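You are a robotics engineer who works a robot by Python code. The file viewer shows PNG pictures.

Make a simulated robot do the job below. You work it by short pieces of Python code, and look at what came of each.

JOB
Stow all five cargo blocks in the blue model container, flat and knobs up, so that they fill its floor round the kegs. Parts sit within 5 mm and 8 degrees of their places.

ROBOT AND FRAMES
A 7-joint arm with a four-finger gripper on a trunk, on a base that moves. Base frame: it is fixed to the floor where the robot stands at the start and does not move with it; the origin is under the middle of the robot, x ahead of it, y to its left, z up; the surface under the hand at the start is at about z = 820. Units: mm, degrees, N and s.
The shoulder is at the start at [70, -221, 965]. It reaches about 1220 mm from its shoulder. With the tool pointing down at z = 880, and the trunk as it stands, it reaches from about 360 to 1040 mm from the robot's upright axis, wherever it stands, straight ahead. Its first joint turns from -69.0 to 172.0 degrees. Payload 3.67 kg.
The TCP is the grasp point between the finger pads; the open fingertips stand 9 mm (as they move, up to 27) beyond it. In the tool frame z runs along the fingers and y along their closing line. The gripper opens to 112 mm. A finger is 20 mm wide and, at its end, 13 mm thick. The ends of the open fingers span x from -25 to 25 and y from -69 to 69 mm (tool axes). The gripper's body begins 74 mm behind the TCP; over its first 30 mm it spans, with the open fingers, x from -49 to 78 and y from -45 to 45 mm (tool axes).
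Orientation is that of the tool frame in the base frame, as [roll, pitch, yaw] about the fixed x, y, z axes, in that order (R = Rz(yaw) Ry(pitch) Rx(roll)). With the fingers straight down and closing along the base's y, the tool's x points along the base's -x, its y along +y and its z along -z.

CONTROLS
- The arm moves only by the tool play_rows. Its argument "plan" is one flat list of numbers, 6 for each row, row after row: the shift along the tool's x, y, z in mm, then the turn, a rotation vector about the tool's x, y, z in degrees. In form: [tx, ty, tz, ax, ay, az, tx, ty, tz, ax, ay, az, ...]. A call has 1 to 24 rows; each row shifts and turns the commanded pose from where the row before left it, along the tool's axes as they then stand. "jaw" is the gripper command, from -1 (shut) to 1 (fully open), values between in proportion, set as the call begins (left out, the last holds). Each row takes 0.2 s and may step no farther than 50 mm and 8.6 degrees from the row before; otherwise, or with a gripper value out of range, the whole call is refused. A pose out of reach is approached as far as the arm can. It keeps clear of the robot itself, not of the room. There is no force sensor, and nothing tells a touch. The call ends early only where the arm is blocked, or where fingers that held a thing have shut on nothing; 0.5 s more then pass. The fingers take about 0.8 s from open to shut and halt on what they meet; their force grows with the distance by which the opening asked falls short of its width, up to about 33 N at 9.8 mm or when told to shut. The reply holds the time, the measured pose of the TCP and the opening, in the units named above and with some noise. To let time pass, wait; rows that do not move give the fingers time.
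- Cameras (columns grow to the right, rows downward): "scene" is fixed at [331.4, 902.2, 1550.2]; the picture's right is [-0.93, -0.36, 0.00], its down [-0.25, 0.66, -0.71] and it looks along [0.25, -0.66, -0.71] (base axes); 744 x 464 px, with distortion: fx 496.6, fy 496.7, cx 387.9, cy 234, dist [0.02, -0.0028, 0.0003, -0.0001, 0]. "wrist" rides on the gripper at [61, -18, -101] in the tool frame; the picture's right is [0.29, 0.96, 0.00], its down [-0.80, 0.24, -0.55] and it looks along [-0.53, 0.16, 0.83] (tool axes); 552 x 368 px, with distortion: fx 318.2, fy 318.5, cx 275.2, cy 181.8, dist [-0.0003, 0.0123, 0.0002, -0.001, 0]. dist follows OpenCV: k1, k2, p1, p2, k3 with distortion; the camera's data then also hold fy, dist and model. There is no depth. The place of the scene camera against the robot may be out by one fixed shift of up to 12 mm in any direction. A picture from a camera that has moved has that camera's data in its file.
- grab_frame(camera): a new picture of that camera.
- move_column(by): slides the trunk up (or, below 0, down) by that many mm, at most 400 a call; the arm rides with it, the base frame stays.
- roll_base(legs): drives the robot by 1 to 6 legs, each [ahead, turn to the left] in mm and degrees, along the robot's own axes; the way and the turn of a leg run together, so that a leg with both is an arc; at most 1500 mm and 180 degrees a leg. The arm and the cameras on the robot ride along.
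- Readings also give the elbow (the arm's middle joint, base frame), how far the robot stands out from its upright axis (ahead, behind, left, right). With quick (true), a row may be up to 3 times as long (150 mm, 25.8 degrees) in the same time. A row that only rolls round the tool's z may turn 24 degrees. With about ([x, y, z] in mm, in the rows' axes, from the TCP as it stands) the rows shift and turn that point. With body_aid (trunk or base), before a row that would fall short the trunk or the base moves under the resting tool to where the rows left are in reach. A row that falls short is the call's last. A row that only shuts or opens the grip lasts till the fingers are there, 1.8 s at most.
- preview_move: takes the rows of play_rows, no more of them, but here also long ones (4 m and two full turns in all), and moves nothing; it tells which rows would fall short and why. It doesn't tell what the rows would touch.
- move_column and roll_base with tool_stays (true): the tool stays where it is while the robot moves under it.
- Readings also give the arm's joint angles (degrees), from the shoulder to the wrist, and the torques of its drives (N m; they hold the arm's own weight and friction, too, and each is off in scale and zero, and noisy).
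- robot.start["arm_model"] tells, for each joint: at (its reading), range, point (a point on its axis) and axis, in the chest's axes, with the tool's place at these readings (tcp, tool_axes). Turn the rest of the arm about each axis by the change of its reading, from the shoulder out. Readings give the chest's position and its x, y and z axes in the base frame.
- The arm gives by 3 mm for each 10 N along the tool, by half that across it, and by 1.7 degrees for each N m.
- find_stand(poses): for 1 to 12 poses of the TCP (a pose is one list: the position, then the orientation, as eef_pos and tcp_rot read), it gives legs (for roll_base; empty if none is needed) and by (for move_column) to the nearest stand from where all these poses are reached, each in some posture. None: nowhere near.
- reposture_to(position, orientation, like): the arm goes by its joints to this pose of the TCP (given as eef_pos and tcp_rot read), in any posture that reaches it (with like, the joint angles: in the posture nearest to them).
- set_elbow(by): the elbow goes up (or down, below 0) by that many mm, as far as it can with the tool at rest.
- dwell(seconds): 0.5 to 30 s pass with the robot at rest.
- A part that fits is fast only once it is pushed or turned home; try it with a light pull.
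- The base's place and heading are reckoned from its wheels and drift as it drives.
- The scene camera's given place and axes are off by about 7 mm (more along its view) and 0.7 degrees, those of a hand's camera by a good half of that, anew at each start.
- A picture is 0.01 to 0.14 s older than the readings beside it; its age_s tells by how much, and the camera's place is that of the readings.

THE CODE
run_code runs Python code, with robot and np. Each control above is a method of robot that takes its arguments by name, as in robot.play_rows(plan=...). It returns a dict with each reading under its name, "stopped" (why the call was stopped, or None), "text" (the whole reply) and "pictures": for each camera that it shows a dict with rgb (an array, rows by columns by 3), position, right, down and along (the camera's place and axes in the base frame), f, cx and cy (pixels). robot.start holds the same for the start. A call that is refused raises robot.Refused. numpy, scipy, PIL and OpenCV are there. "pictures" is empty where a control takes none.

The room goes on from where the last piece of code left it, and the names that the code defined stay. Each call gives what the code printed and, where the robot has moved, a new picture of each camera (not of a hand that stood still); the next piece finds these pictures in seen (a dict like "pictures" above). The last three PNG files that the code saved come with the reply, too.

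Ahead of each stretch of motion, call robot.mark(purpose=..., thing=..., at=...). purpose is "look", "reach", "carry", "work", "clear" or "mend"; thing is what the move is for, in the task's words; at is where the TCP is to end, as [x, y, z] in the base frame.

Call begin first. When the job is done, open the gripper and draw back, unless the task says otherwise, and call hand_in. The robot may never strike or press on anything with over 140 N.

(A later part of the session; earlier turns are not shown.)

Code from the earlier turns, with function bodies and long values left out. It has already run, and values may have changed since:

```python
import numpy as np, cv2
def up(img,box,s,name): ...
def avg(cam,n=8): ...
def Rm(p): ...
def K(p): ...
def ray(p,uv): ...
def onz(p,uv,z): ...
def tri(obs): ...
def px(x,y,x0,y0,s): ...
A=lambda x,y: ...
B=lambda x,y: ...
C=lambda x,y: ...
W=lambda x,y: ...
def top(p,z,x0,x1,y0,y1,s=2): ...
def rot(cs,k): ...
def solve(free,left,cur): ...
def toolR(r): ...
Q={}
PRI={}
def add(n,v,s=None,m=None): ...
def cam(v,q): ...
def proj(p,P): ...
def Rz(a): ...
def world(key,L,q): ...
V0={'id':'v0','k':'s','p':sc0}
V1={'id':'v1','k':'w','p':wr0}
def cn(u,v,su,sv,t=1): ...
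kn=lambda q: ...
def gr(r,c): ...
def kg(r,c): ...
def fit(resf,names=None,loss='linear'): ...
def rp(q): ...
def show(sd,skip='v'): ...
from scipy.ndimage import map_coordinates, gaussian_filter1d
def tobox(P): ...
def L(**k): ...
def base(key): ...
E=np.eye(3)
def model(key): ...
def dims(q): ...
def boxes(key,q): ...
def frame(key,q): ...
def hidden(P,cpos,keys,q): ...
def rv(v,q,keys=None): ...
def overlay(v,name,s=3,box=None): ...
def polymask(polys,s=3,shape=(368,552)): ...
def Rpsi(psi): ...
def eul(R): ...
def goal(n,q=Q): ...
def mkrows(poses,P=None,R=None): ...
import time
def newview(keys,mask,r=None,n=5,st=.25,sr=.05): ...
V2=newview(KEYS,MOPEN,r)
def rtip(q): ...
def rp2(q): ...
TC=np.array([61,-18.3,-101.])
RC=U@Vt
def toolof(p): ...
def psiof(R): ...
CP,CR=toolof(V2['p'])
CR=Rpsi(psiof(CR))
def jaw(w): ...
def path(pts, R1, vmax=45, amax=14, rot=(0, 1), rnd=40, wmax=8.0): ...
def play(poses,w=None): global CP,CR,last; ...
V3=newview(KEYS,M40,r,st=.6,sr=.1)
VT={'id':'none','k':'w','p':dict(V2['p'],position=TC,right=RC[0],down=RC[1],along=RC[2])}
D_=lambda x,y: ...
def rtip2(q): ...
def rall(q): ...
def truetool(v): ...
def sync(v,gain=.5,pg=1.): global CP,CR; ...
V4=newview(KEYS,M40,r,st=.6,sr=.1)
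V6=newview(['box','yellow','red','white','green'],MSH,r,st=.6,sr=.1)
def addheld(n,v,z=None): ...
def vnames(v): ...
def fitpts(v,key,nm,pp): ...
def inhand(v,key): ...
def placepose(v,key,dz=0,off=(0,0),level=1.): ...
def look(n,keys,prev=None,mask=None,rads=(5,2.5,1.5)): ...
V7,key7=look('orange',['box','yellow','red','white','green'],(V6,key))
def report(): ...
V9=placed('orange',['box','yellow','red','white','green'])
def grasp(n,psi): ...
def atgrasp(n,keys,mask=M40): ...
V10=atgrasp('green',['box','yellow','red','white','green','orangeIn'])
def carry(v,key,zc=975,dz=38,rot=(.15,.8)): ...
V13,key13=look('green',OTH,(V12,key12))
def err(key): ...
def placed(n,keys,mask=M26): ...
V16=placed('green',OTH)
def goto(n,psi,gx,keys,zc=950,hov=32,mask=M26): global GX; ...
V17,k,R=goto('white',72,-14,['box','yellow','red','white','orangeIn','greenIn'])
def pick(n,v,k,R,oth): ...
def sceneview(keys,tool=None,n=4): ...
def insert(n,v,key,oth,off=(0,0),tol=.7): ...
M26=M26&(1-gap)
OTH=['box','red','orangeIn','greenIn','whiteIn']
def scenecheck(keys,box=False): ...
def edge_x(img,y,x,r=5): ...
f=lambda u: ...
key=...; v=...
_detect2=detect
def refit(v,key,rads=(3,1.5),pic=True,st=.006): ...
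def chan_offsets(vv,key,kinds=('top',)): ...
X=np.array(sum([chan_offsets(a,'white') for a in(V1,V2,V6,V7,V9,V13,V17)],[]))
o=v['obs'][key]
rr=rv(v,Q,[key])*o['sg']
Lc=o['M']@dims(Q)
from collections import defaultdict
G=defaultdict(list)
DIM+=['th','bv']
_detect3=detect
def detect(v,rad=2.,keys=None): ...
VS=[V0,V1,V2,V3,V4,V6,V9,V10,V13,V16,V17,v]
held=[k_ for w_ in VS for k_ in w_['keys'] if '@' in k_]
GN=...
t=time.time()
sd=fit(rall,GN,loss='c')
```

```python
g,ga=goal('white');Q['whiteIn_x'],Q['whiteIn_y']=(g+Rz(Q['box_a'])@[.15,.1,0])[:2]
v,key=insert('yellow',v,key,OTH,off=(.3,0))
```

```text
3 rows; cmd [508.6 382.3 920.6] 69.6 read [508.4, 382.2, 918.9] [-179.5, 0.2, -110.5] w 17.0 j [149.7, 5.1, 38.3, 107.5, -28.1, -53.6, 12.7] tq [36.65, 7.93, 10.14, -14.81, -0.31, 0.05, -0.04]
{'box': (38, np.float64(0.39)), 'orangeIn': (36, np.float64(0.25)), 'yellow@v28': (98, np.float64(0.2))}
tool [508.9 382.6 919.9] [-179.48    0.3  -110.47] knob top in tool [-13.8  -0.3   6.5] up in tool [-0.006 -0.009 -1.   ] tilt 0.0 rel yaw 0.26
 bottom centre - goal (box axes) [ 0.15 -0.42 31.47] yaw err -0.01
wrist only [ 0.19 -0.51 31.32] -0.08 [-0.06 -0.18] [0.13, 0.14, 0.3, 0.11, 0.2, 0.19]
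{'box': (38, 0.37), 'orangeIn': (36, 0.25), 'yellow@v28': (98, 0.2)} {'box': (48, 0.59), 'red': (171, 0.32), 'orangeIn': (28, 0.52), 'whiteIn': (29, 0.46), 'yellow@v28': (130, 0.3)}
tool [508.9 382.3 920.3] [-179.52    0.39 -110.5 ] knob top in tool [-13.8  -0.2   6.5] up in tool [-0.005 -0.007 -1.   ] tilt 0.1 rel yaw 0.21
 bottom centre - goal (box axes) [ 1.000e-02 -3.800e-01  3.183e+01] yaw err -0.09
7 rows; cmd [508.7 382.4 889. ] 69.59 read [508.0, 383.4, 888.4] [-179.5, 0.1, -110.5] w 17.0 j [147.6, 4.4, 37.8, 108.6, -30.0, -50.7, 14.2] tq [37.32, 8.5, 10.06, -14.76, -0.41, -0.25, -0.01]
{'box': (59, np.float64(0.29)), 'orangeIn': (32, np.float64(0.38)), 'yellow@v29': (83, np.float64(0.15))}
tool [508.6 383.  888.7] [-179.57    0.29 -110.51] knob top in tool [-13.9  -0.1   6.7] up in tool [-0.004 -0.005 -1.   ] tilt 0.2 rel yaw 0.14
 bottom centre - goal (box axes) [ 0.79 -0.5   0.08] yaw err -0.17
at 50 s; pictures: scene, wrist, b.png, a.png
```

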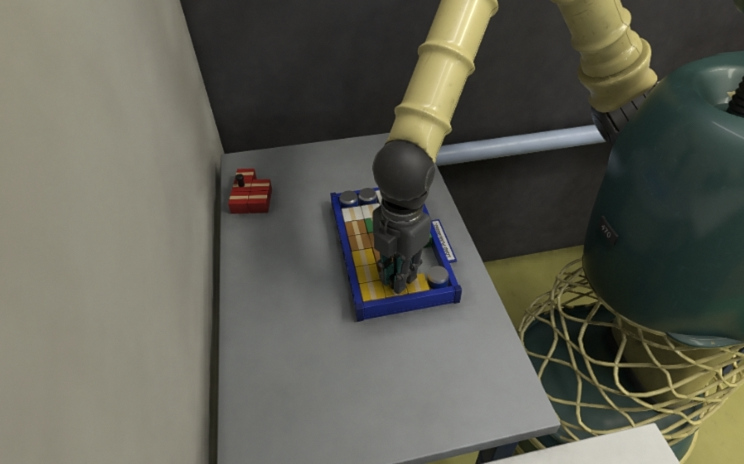

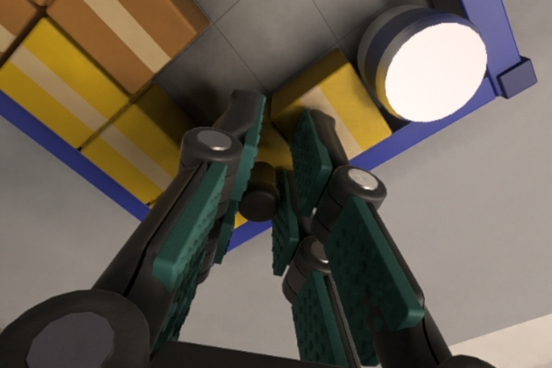

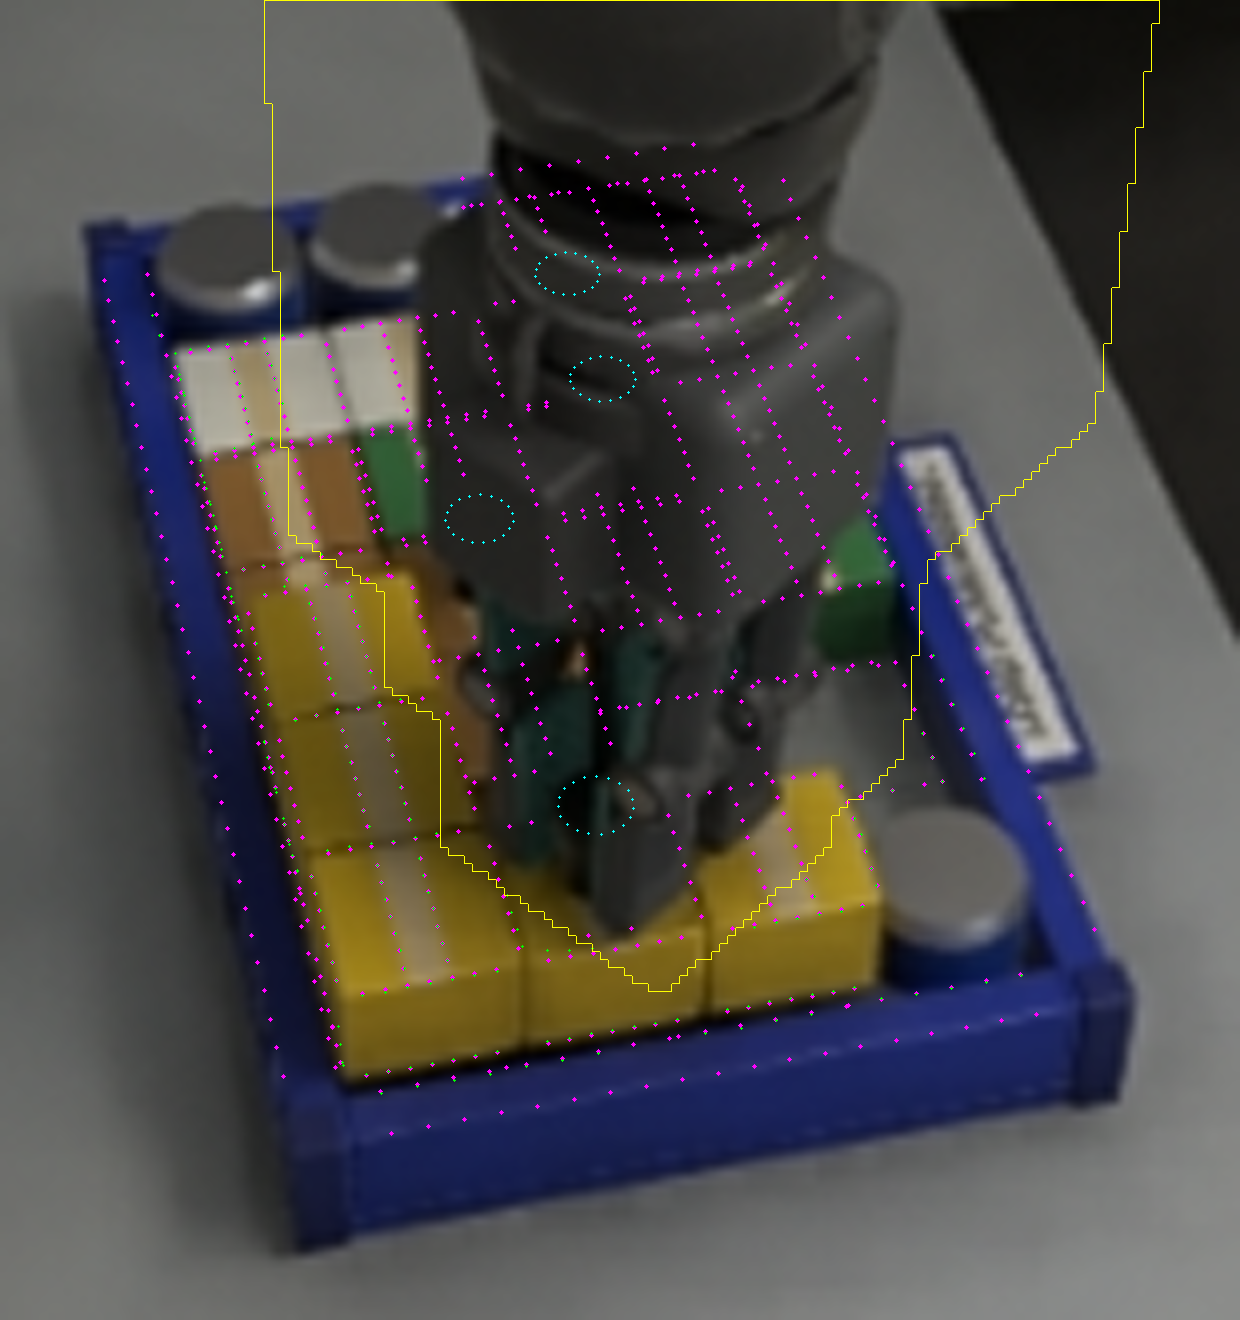

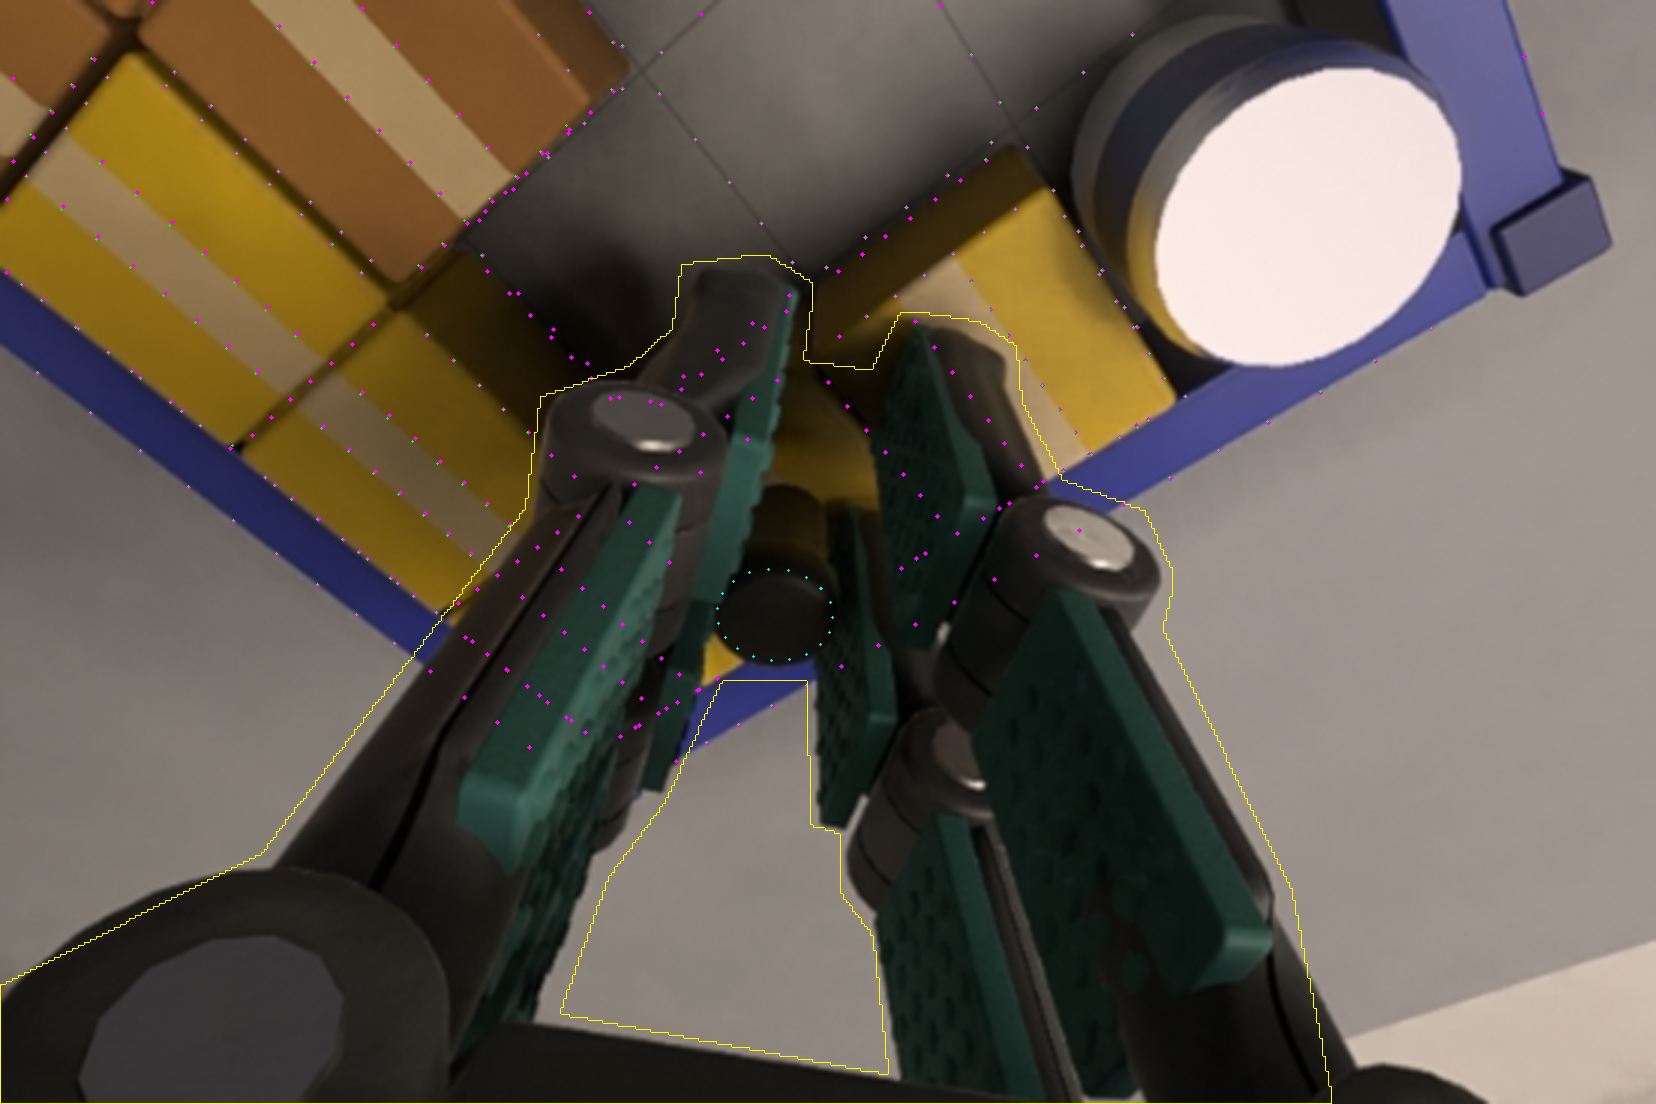

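```python
def placed(n,keys,pv,pkey):
    key=n+'In'
    for s_ in'xya':add(f'{key}_{s_}',Q[f'{pkey}_{s_}'],10)
    v=newview(keys+[key],M26,last,n=3,st=.9,sr=.12);c=cam(pv,Q);t=cam(VT,Q);a,b=truetool(pv)
    v['p'].update(position=a+b@TC,right=b@RC[0],down=b@RC[1],along=b@RC[2])
    for rad in(3,2,1.5):
        detect(v,rad);fit(lambda q:rv(v,q),[f'{key}_{s}' for s in'xya']+vnames(v),loss='c')
    report();print(np.median(np.abs(rv(v,Q))));overlay(v,'b.png');return v
robot.mark(purpose='clear',thing='yellow cargo block',at=[round(CP[0]),round(CP[1]),925])
r=play([(CP,CR)],w=26)
vy=placed('yellow',OTH,v,key);sync(vy,1.,1.)
OTH=['box','orangeIn','greenIn','whiteIn','yellowIn']
GX=-14;k,R=grasp('red',83);g,ga=goal('red');R2=Rpsi(183);p2=g+[0,0,60]-R2@[GX,0,0]
t=robot.preview_move(plan=mkrows([(np.r_[CP[:2],950],CR),(np.r_[k[:2],950],R),(k,R),(np.r_[k[:2],975],R),(np.r_[p2[:2],975],R2),(p2,R2)]))['text'];print(t)
if 'every row' in t: v,k,R=goto('red',83,-14,OTH+['red'])
```

```text
1 rows; cmd [508.7 382.4 889. ] 69.59 read [508.3, 383.3, 888.5] [-179.5, 0.1, -110.5] w 25.9 j [147.6, 4.5, 37.8, 108.6, -30.0, -50.7, 14.2] tq [36.95, 5.64, 9.52, -13.55, -0.17, -0.11, -0.08]
yellow off (row,col) [ 0.83 -0.44] yaw -0.17
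white off (row,col) [0.15 0.1 ] yaw 0.03
orange off (row,col) [0.45 0.13] yaw 0.1
green off (row,col) [-0.21 -0.15] yaw 0.3
0.20758936211590878
every row is in reach
15 rows; cmd [920.3 232.5 912.5] 83.0 read [917.8, 233.5, 911.7] [179.7, 0.0, -97.0] w 25.9 j [130.8, 24.2, 29.9, 72.0, -39.6, -72.1, -32.1] tq [50.66, -10.15, 13.59, -14.27, -0.13, -0.05, -0.17]
tool [917.7 233.1 911.8] [ 1.7961e+02  8.0000e-02 -9.6980e+01] knob top in tool [-13.7  -2.9  37.4] 0.20167251764626182
at 55 s; pictures: scene, wrist, b.png, a.png
```

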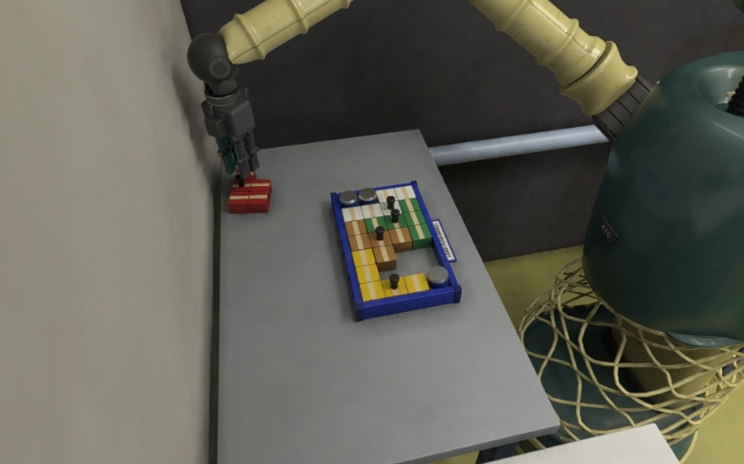

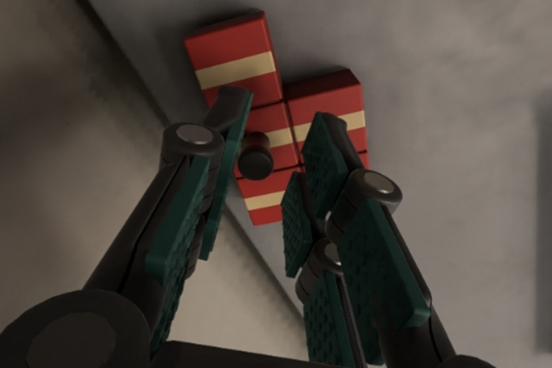

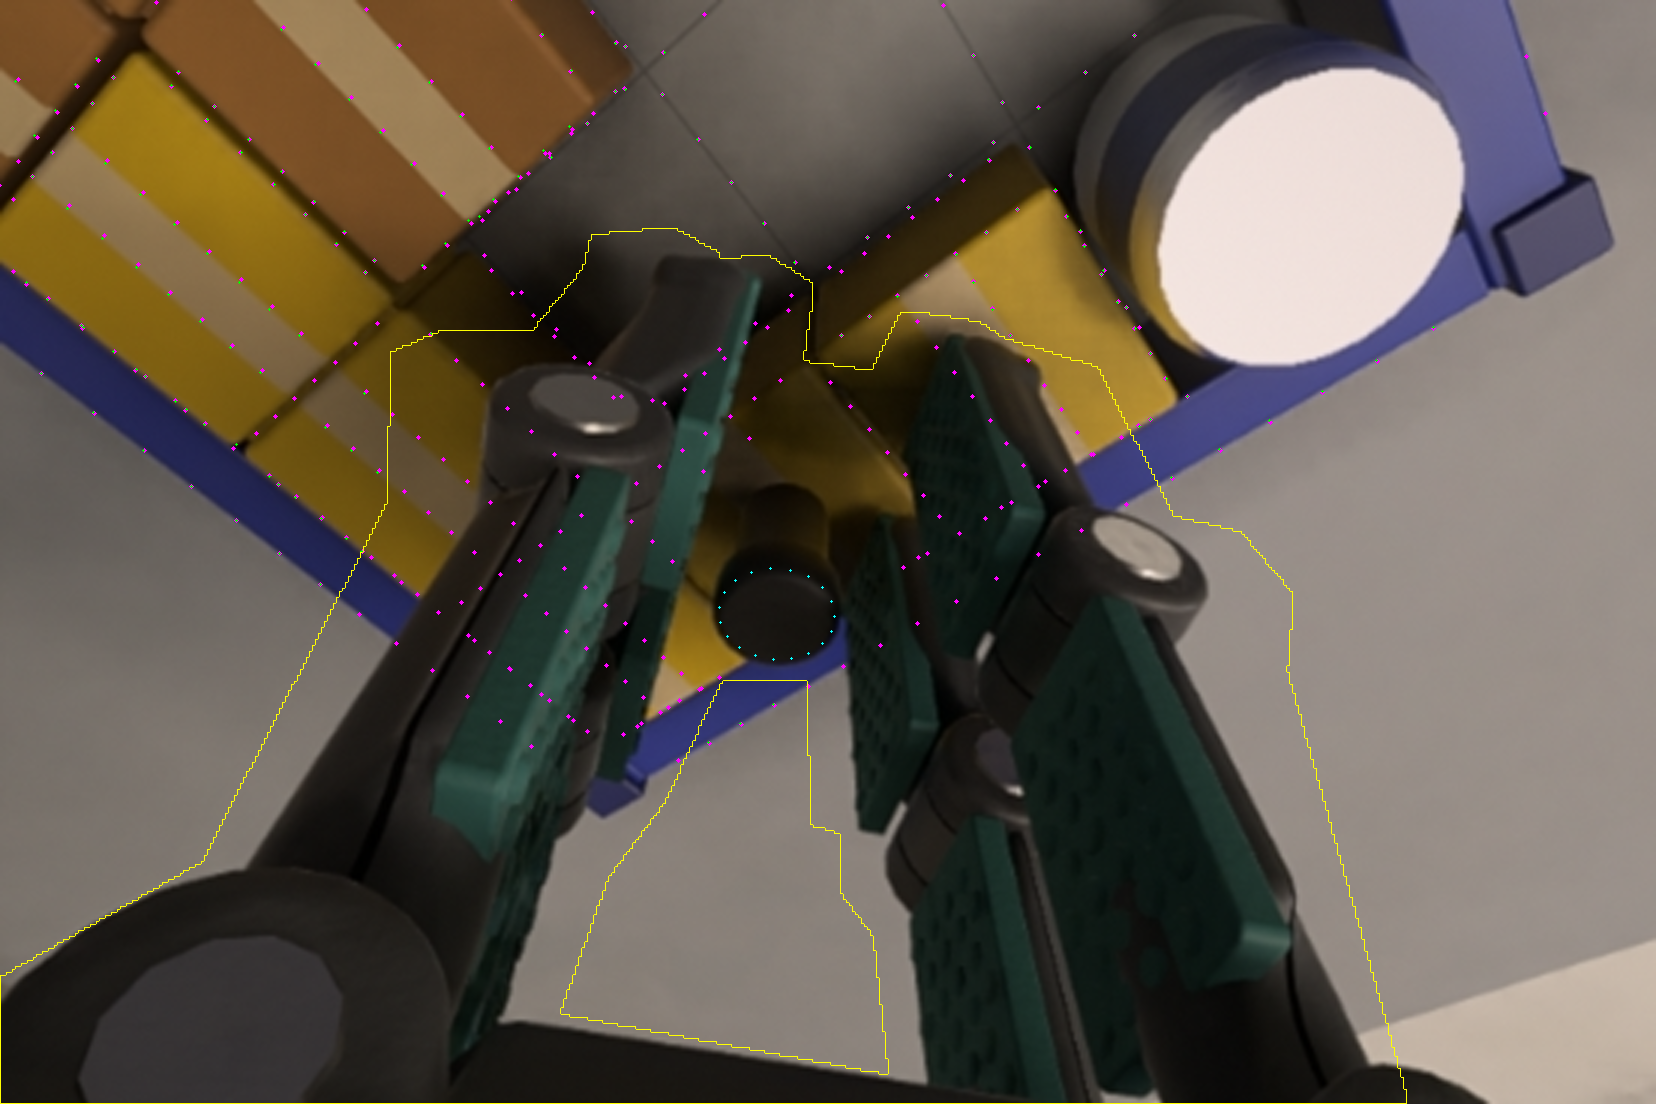

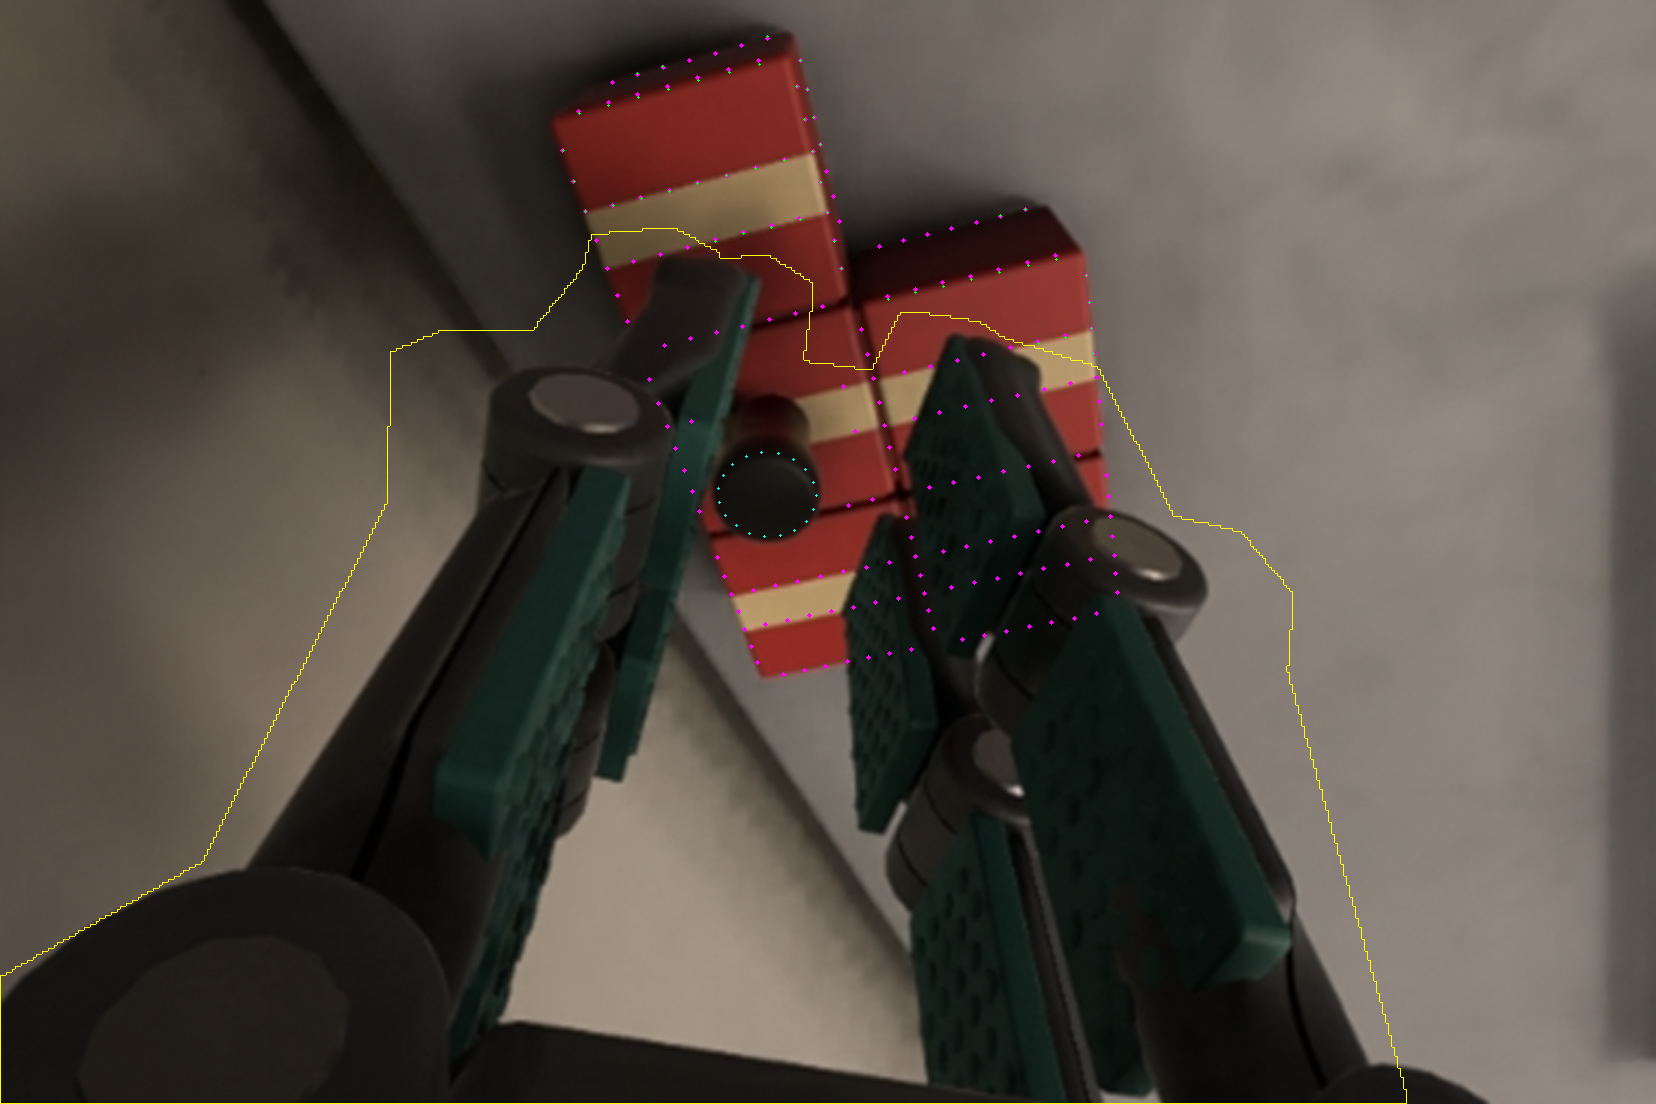

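```python
gap2=np.zeros((368,552),np.uint8);cv2.fillPoly(gap2,[(np.array([(772,290),(935,330),(892,455),(900,500),(870,510),(830,612),(850,840),(875,880),(900,1070),(500,1008),(580,840),(640,780)])/3).round().astype(np.int32)],1)
M26=M26&(1-gap2)
v,key,ok=pick('red',v,k,R,OTH);print(ok)
if ok:
    refit(v,key,pic=False);sync(v,.3,.4);carry(v,key,dz=48,rot=(.17,.82));v,key=look('red',OTH,(v,key));s=refit(v,key)
```

```text
3 rows; cmd [920.3 232.5 880.5] 83.0 read [921.2, 232.0, 879.3] [-179.8, -0.2, -97.1] w 25.9 j [129.4, 24.1, 28.9, 73.0, -40.4, -69.2, -31.8] tq [50.91, -8.81, 14.2, -13.81, -0.19, -0.13, -0.16]
tool [921.4 231.9 880.2] [-179.75   -0.21  -97.05] knob top in tool [-14.5   1.2   5.8] 0.24026503644638614
1 rows; cmd [921.4 231.9 880.2] 82.95 read [921.7, 233.6, 879.2] [-179.9, -0.2, -97.1] w 17.0 j [129.3, 24.1, 29.0, 72.9, -40.3, -69.2, -31.8] tq [49.71, -9.58, 13.52, -14.57, -0.12, -0.24, -0.09]
6 rows; cmd [921.4 231.9 908.2] 82.95 read [922.2, 232.4, 907.3] [-179.8, -0.2, -97.1] w 17.0 j [130.4, 24.2, 30.1, 71.6, -40.5, -71.9, -32.0] tq [50.46, -9.19, 13.91, -15.54, -0.12, -0.14, -0.03]
{'red@v33': (64, np.float64(0.28))}
tool [923.5 232.7 908.2] [-1.7973e+02 -1.5000e-01 -9.7090e+01] knob top in tool [-13.6   0.2   5.5] up in tool [ 0.005  0.005 -1.   ] tilt 0.6 rel yaw -0.13
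 bottom centre - goal (box axes) [-312.32 -299.91   20.68] yaw err -100.21
True
wrist only [-312.3  -299.83   20.69] -100.03 [-0.03 -0.21] [1.29, 1.27, 1.23, 0.19, 0.22, 0.26]
{'red@v33': (66, 0.17)} {'box': (122, 0.91), 'orangeIn': (177, 0.39), 'greenIn': (159, 0.33), 'whiteIn': (144, 0.49), 'yellowIn': (164, 0.47), 'red@v33': (112, 0.32)}
tool [922.7 232.1 908.1] [-179.66   -0.21  -97.07] knob top in tool [-13.6   0.    5.3] up in tool [ 0.002  0.003 -1.   ] tilt 0.5 rel yaw -0.01
 bottom centre - goal (box axes) [-312.55 -298.87   20.79] yaw err -100.07
21 rows; cmd [516.3 340.3 935.3] -177.0 read [517.3, 339.0, 936.9] [179.9, -0.2, 3.0] w 17.0 j [138.2, 22.4, 55.7, 111.2, -50.4, -67.8, -84.0] tq [39.44, -0.44, 16.75, -12.15, -0.23, -0.03, 0.04]
{'box': (48, np.float64(0.57)), 'orangeIn': (46, np.float64(0.18)), 'greenIn': (69, np.float64(0.24)), 'whiteIn': (9, np.float64(0.56)), 'yellowIn': (29, np.float64(0.24)), 'red@v34': (61, np.float64(0.2))}
tool [518.2 339.2 936. ] [ 1.7986e+02 -1.0000e-02  2.9000e+00] knob top in tool [-13.8  -0.2   5.5] up in tool [ 0.003  0.003 -1.   ] tilt 0.2 rel yaw -0.03
 bottom centre - goal (box axes) [-1.56 -0.78 48.59] yaw err -360.13
wrist only [-1.6  -0.79 48.59] -360.11 [-0.03  0.17] [0.14, 0.14, 0.21, 0.11, 0.22, 0.17]
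{'box': (48, 0.58), 'orangeIn': (46, 0.14), 'greenIn': (69, 0.22), 'whiteIn': (9, 0.68), 'yellowIn': (29, 0.26), 'red@v34': (61, 0.22)} {'box': (64, 1.34), 'orangeIn': (86, 0.54), 'greenIn': (17, 1.69), 'whiteIn': (27, 0.56), 'yellowIn': (164, 0.48), 'red@v34': (83, 0.4)}
tool [518.2 339.1 936.2] [ 1.799e+02 -2.000e-02  2.910e+00] knob top in tool [-13.8  -0.2   5.5] up in tool [ 0.003 -0.    -1.   ] tilt 0.2 rel yaw 0.09
 bottom centre - goal (box axes) [-1.79 -0.7  48.72] yaw err -360.0
at 63 s; pictures: scene, wrist, a.png, b.png
```

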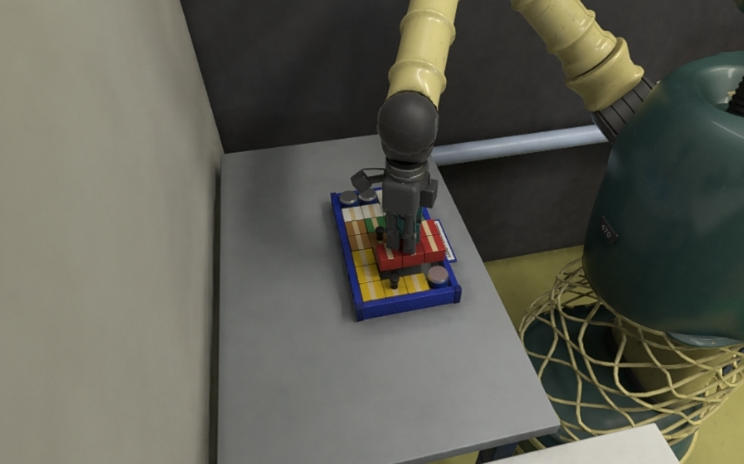

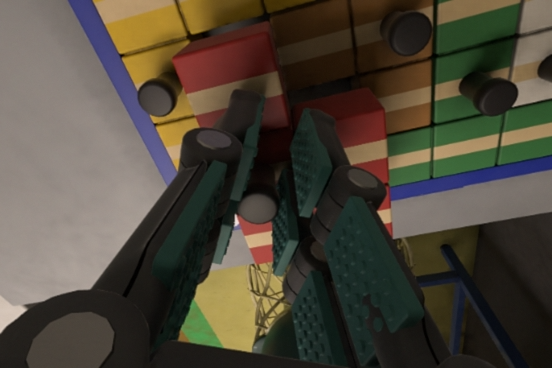

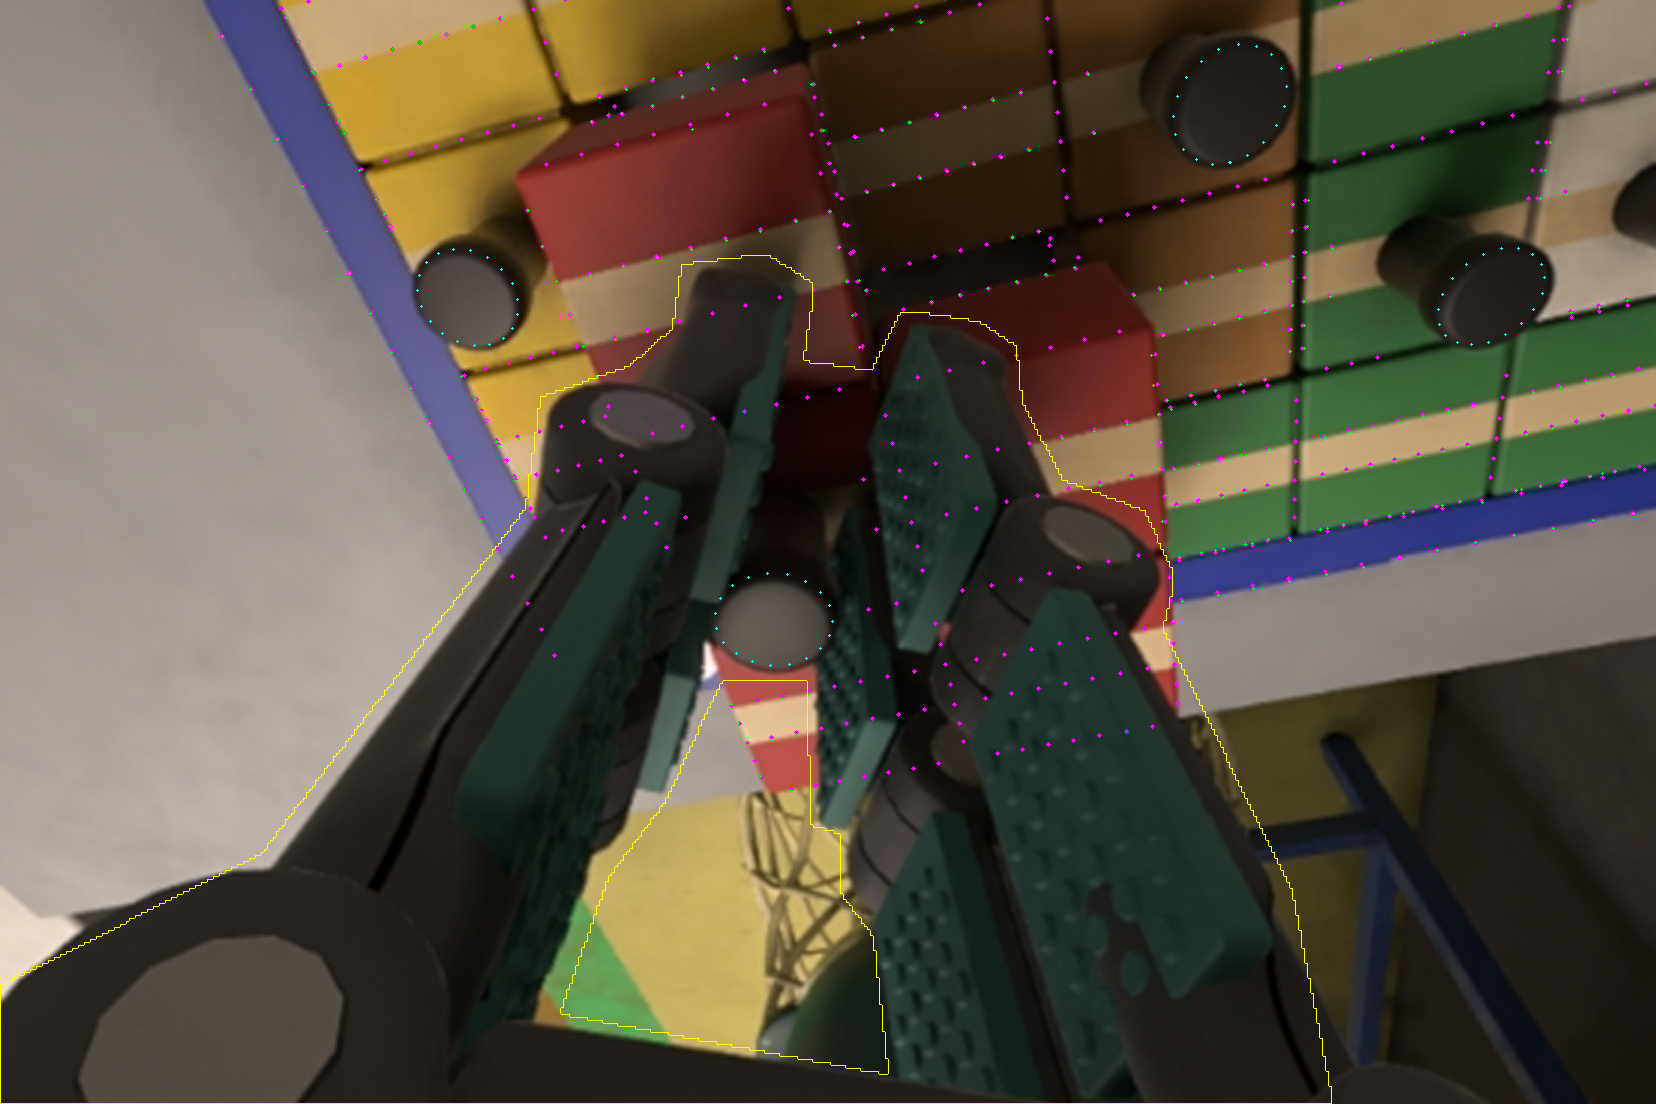

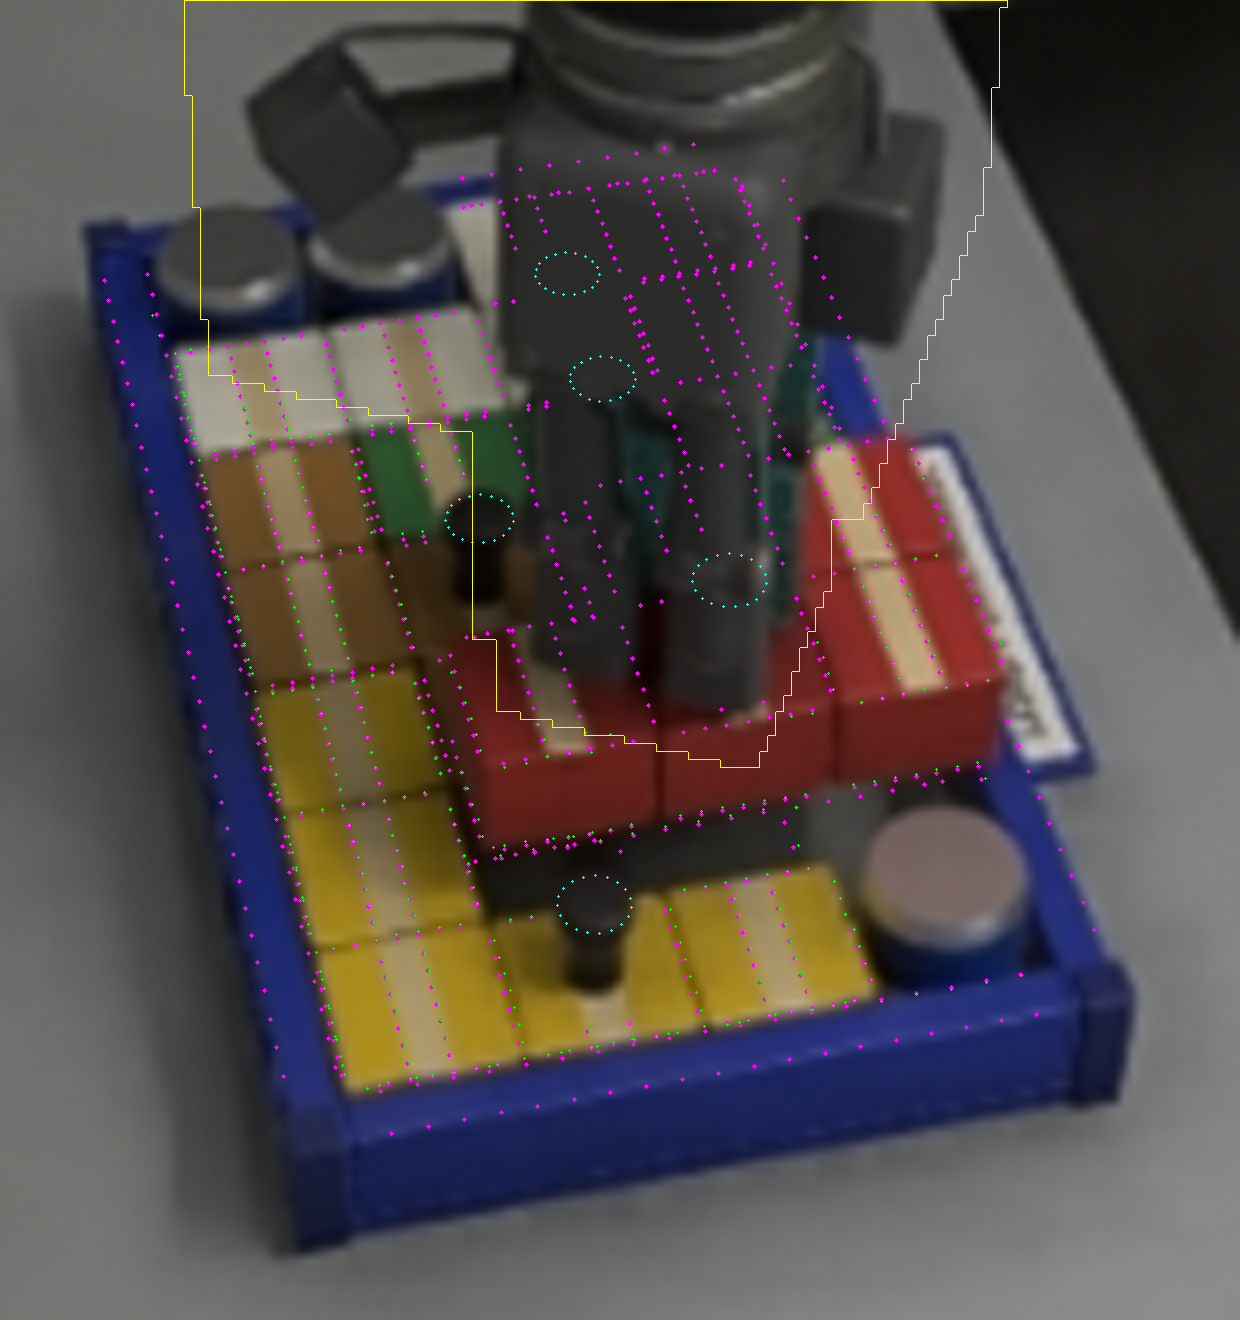

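```python
def psiof(R): return (np.degrees(np.arctan2(-R[1,0],-R[0,0]))+90)%360-90
Q[key+'_a']+=360;PRI[key+'_a']=(Q[key+'_a'],20)
v,key=insert('red',v,key,OTH,off=(.6,-.15))
```

```text
3 rows; cmd [516.3 340.6 919.5] 182.91 read [514.8, 342.4, 918.0] [179.9, -0.2, 3.0] w 17.0 j [136.9, 22.0, 55.6, 111.8, -51.8, -66.5, -82.8] tq [39.89, -1.03, 15.96, -12.19, -0.33, -0.03, -0.02]
{'box': (46, np.float64(0.35)), 'orangeIn': (48, np.float64(0.2)), 'greenIn': (65, np.float64(0.25)), 'yellowIn': (28, np.float64(0.27)), 'red@v35': (65, np.float64(0.17))}
tool [515.6 342.3 919.3] [ 1.7986e+02 -1.0000e-01  2.8600e+00] knob top in tool [-13.7  -0.2   5.4] up in tool [ 0.003  0.002 -1.   ] tilt 0.1 rel yaw -0.02
 bottom centre - goal (box axes) [ 2.32 -0.47 31.88] yaw err -0.15
wrist only [ 2.3  -0.47 31.87] -0.15 [-0.06  0.08] [0.14, 0.13, 0.21, 0.1, 0.21, 0.17]
{'box': (46, 0.38), 'orangeIn': (48, 0.19), 'greenIn': (65, 0.23), 'yellowIn': (28, 0.37), 'red@v35': (65, 0.2)} {'box': (51, 1.49), 'orangeIn': (77, 0.5), 'greenIn': (4, 1.94), 'whiteIn': (10, 0.6), 'yellowIn': (164, 0.45), 'red@v35': (66, 0.38)}
tool [515.7 342.2 919.4] [ 1.7989e+02 -7.0000e-02  2.8700e+00] knob top in tool [-13.8  -0.2   5.5] up in tool [ 0.004 -0.001 -1.   ] tilt 0.2 rel yaw 0.05
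 bottom centre - goal (box axes) [ 2.2  -0.32 31.87] yaw err -0.08
NOT ALIGNED
at 64 s; pictures: scene, wrist, a.png, b.png
```

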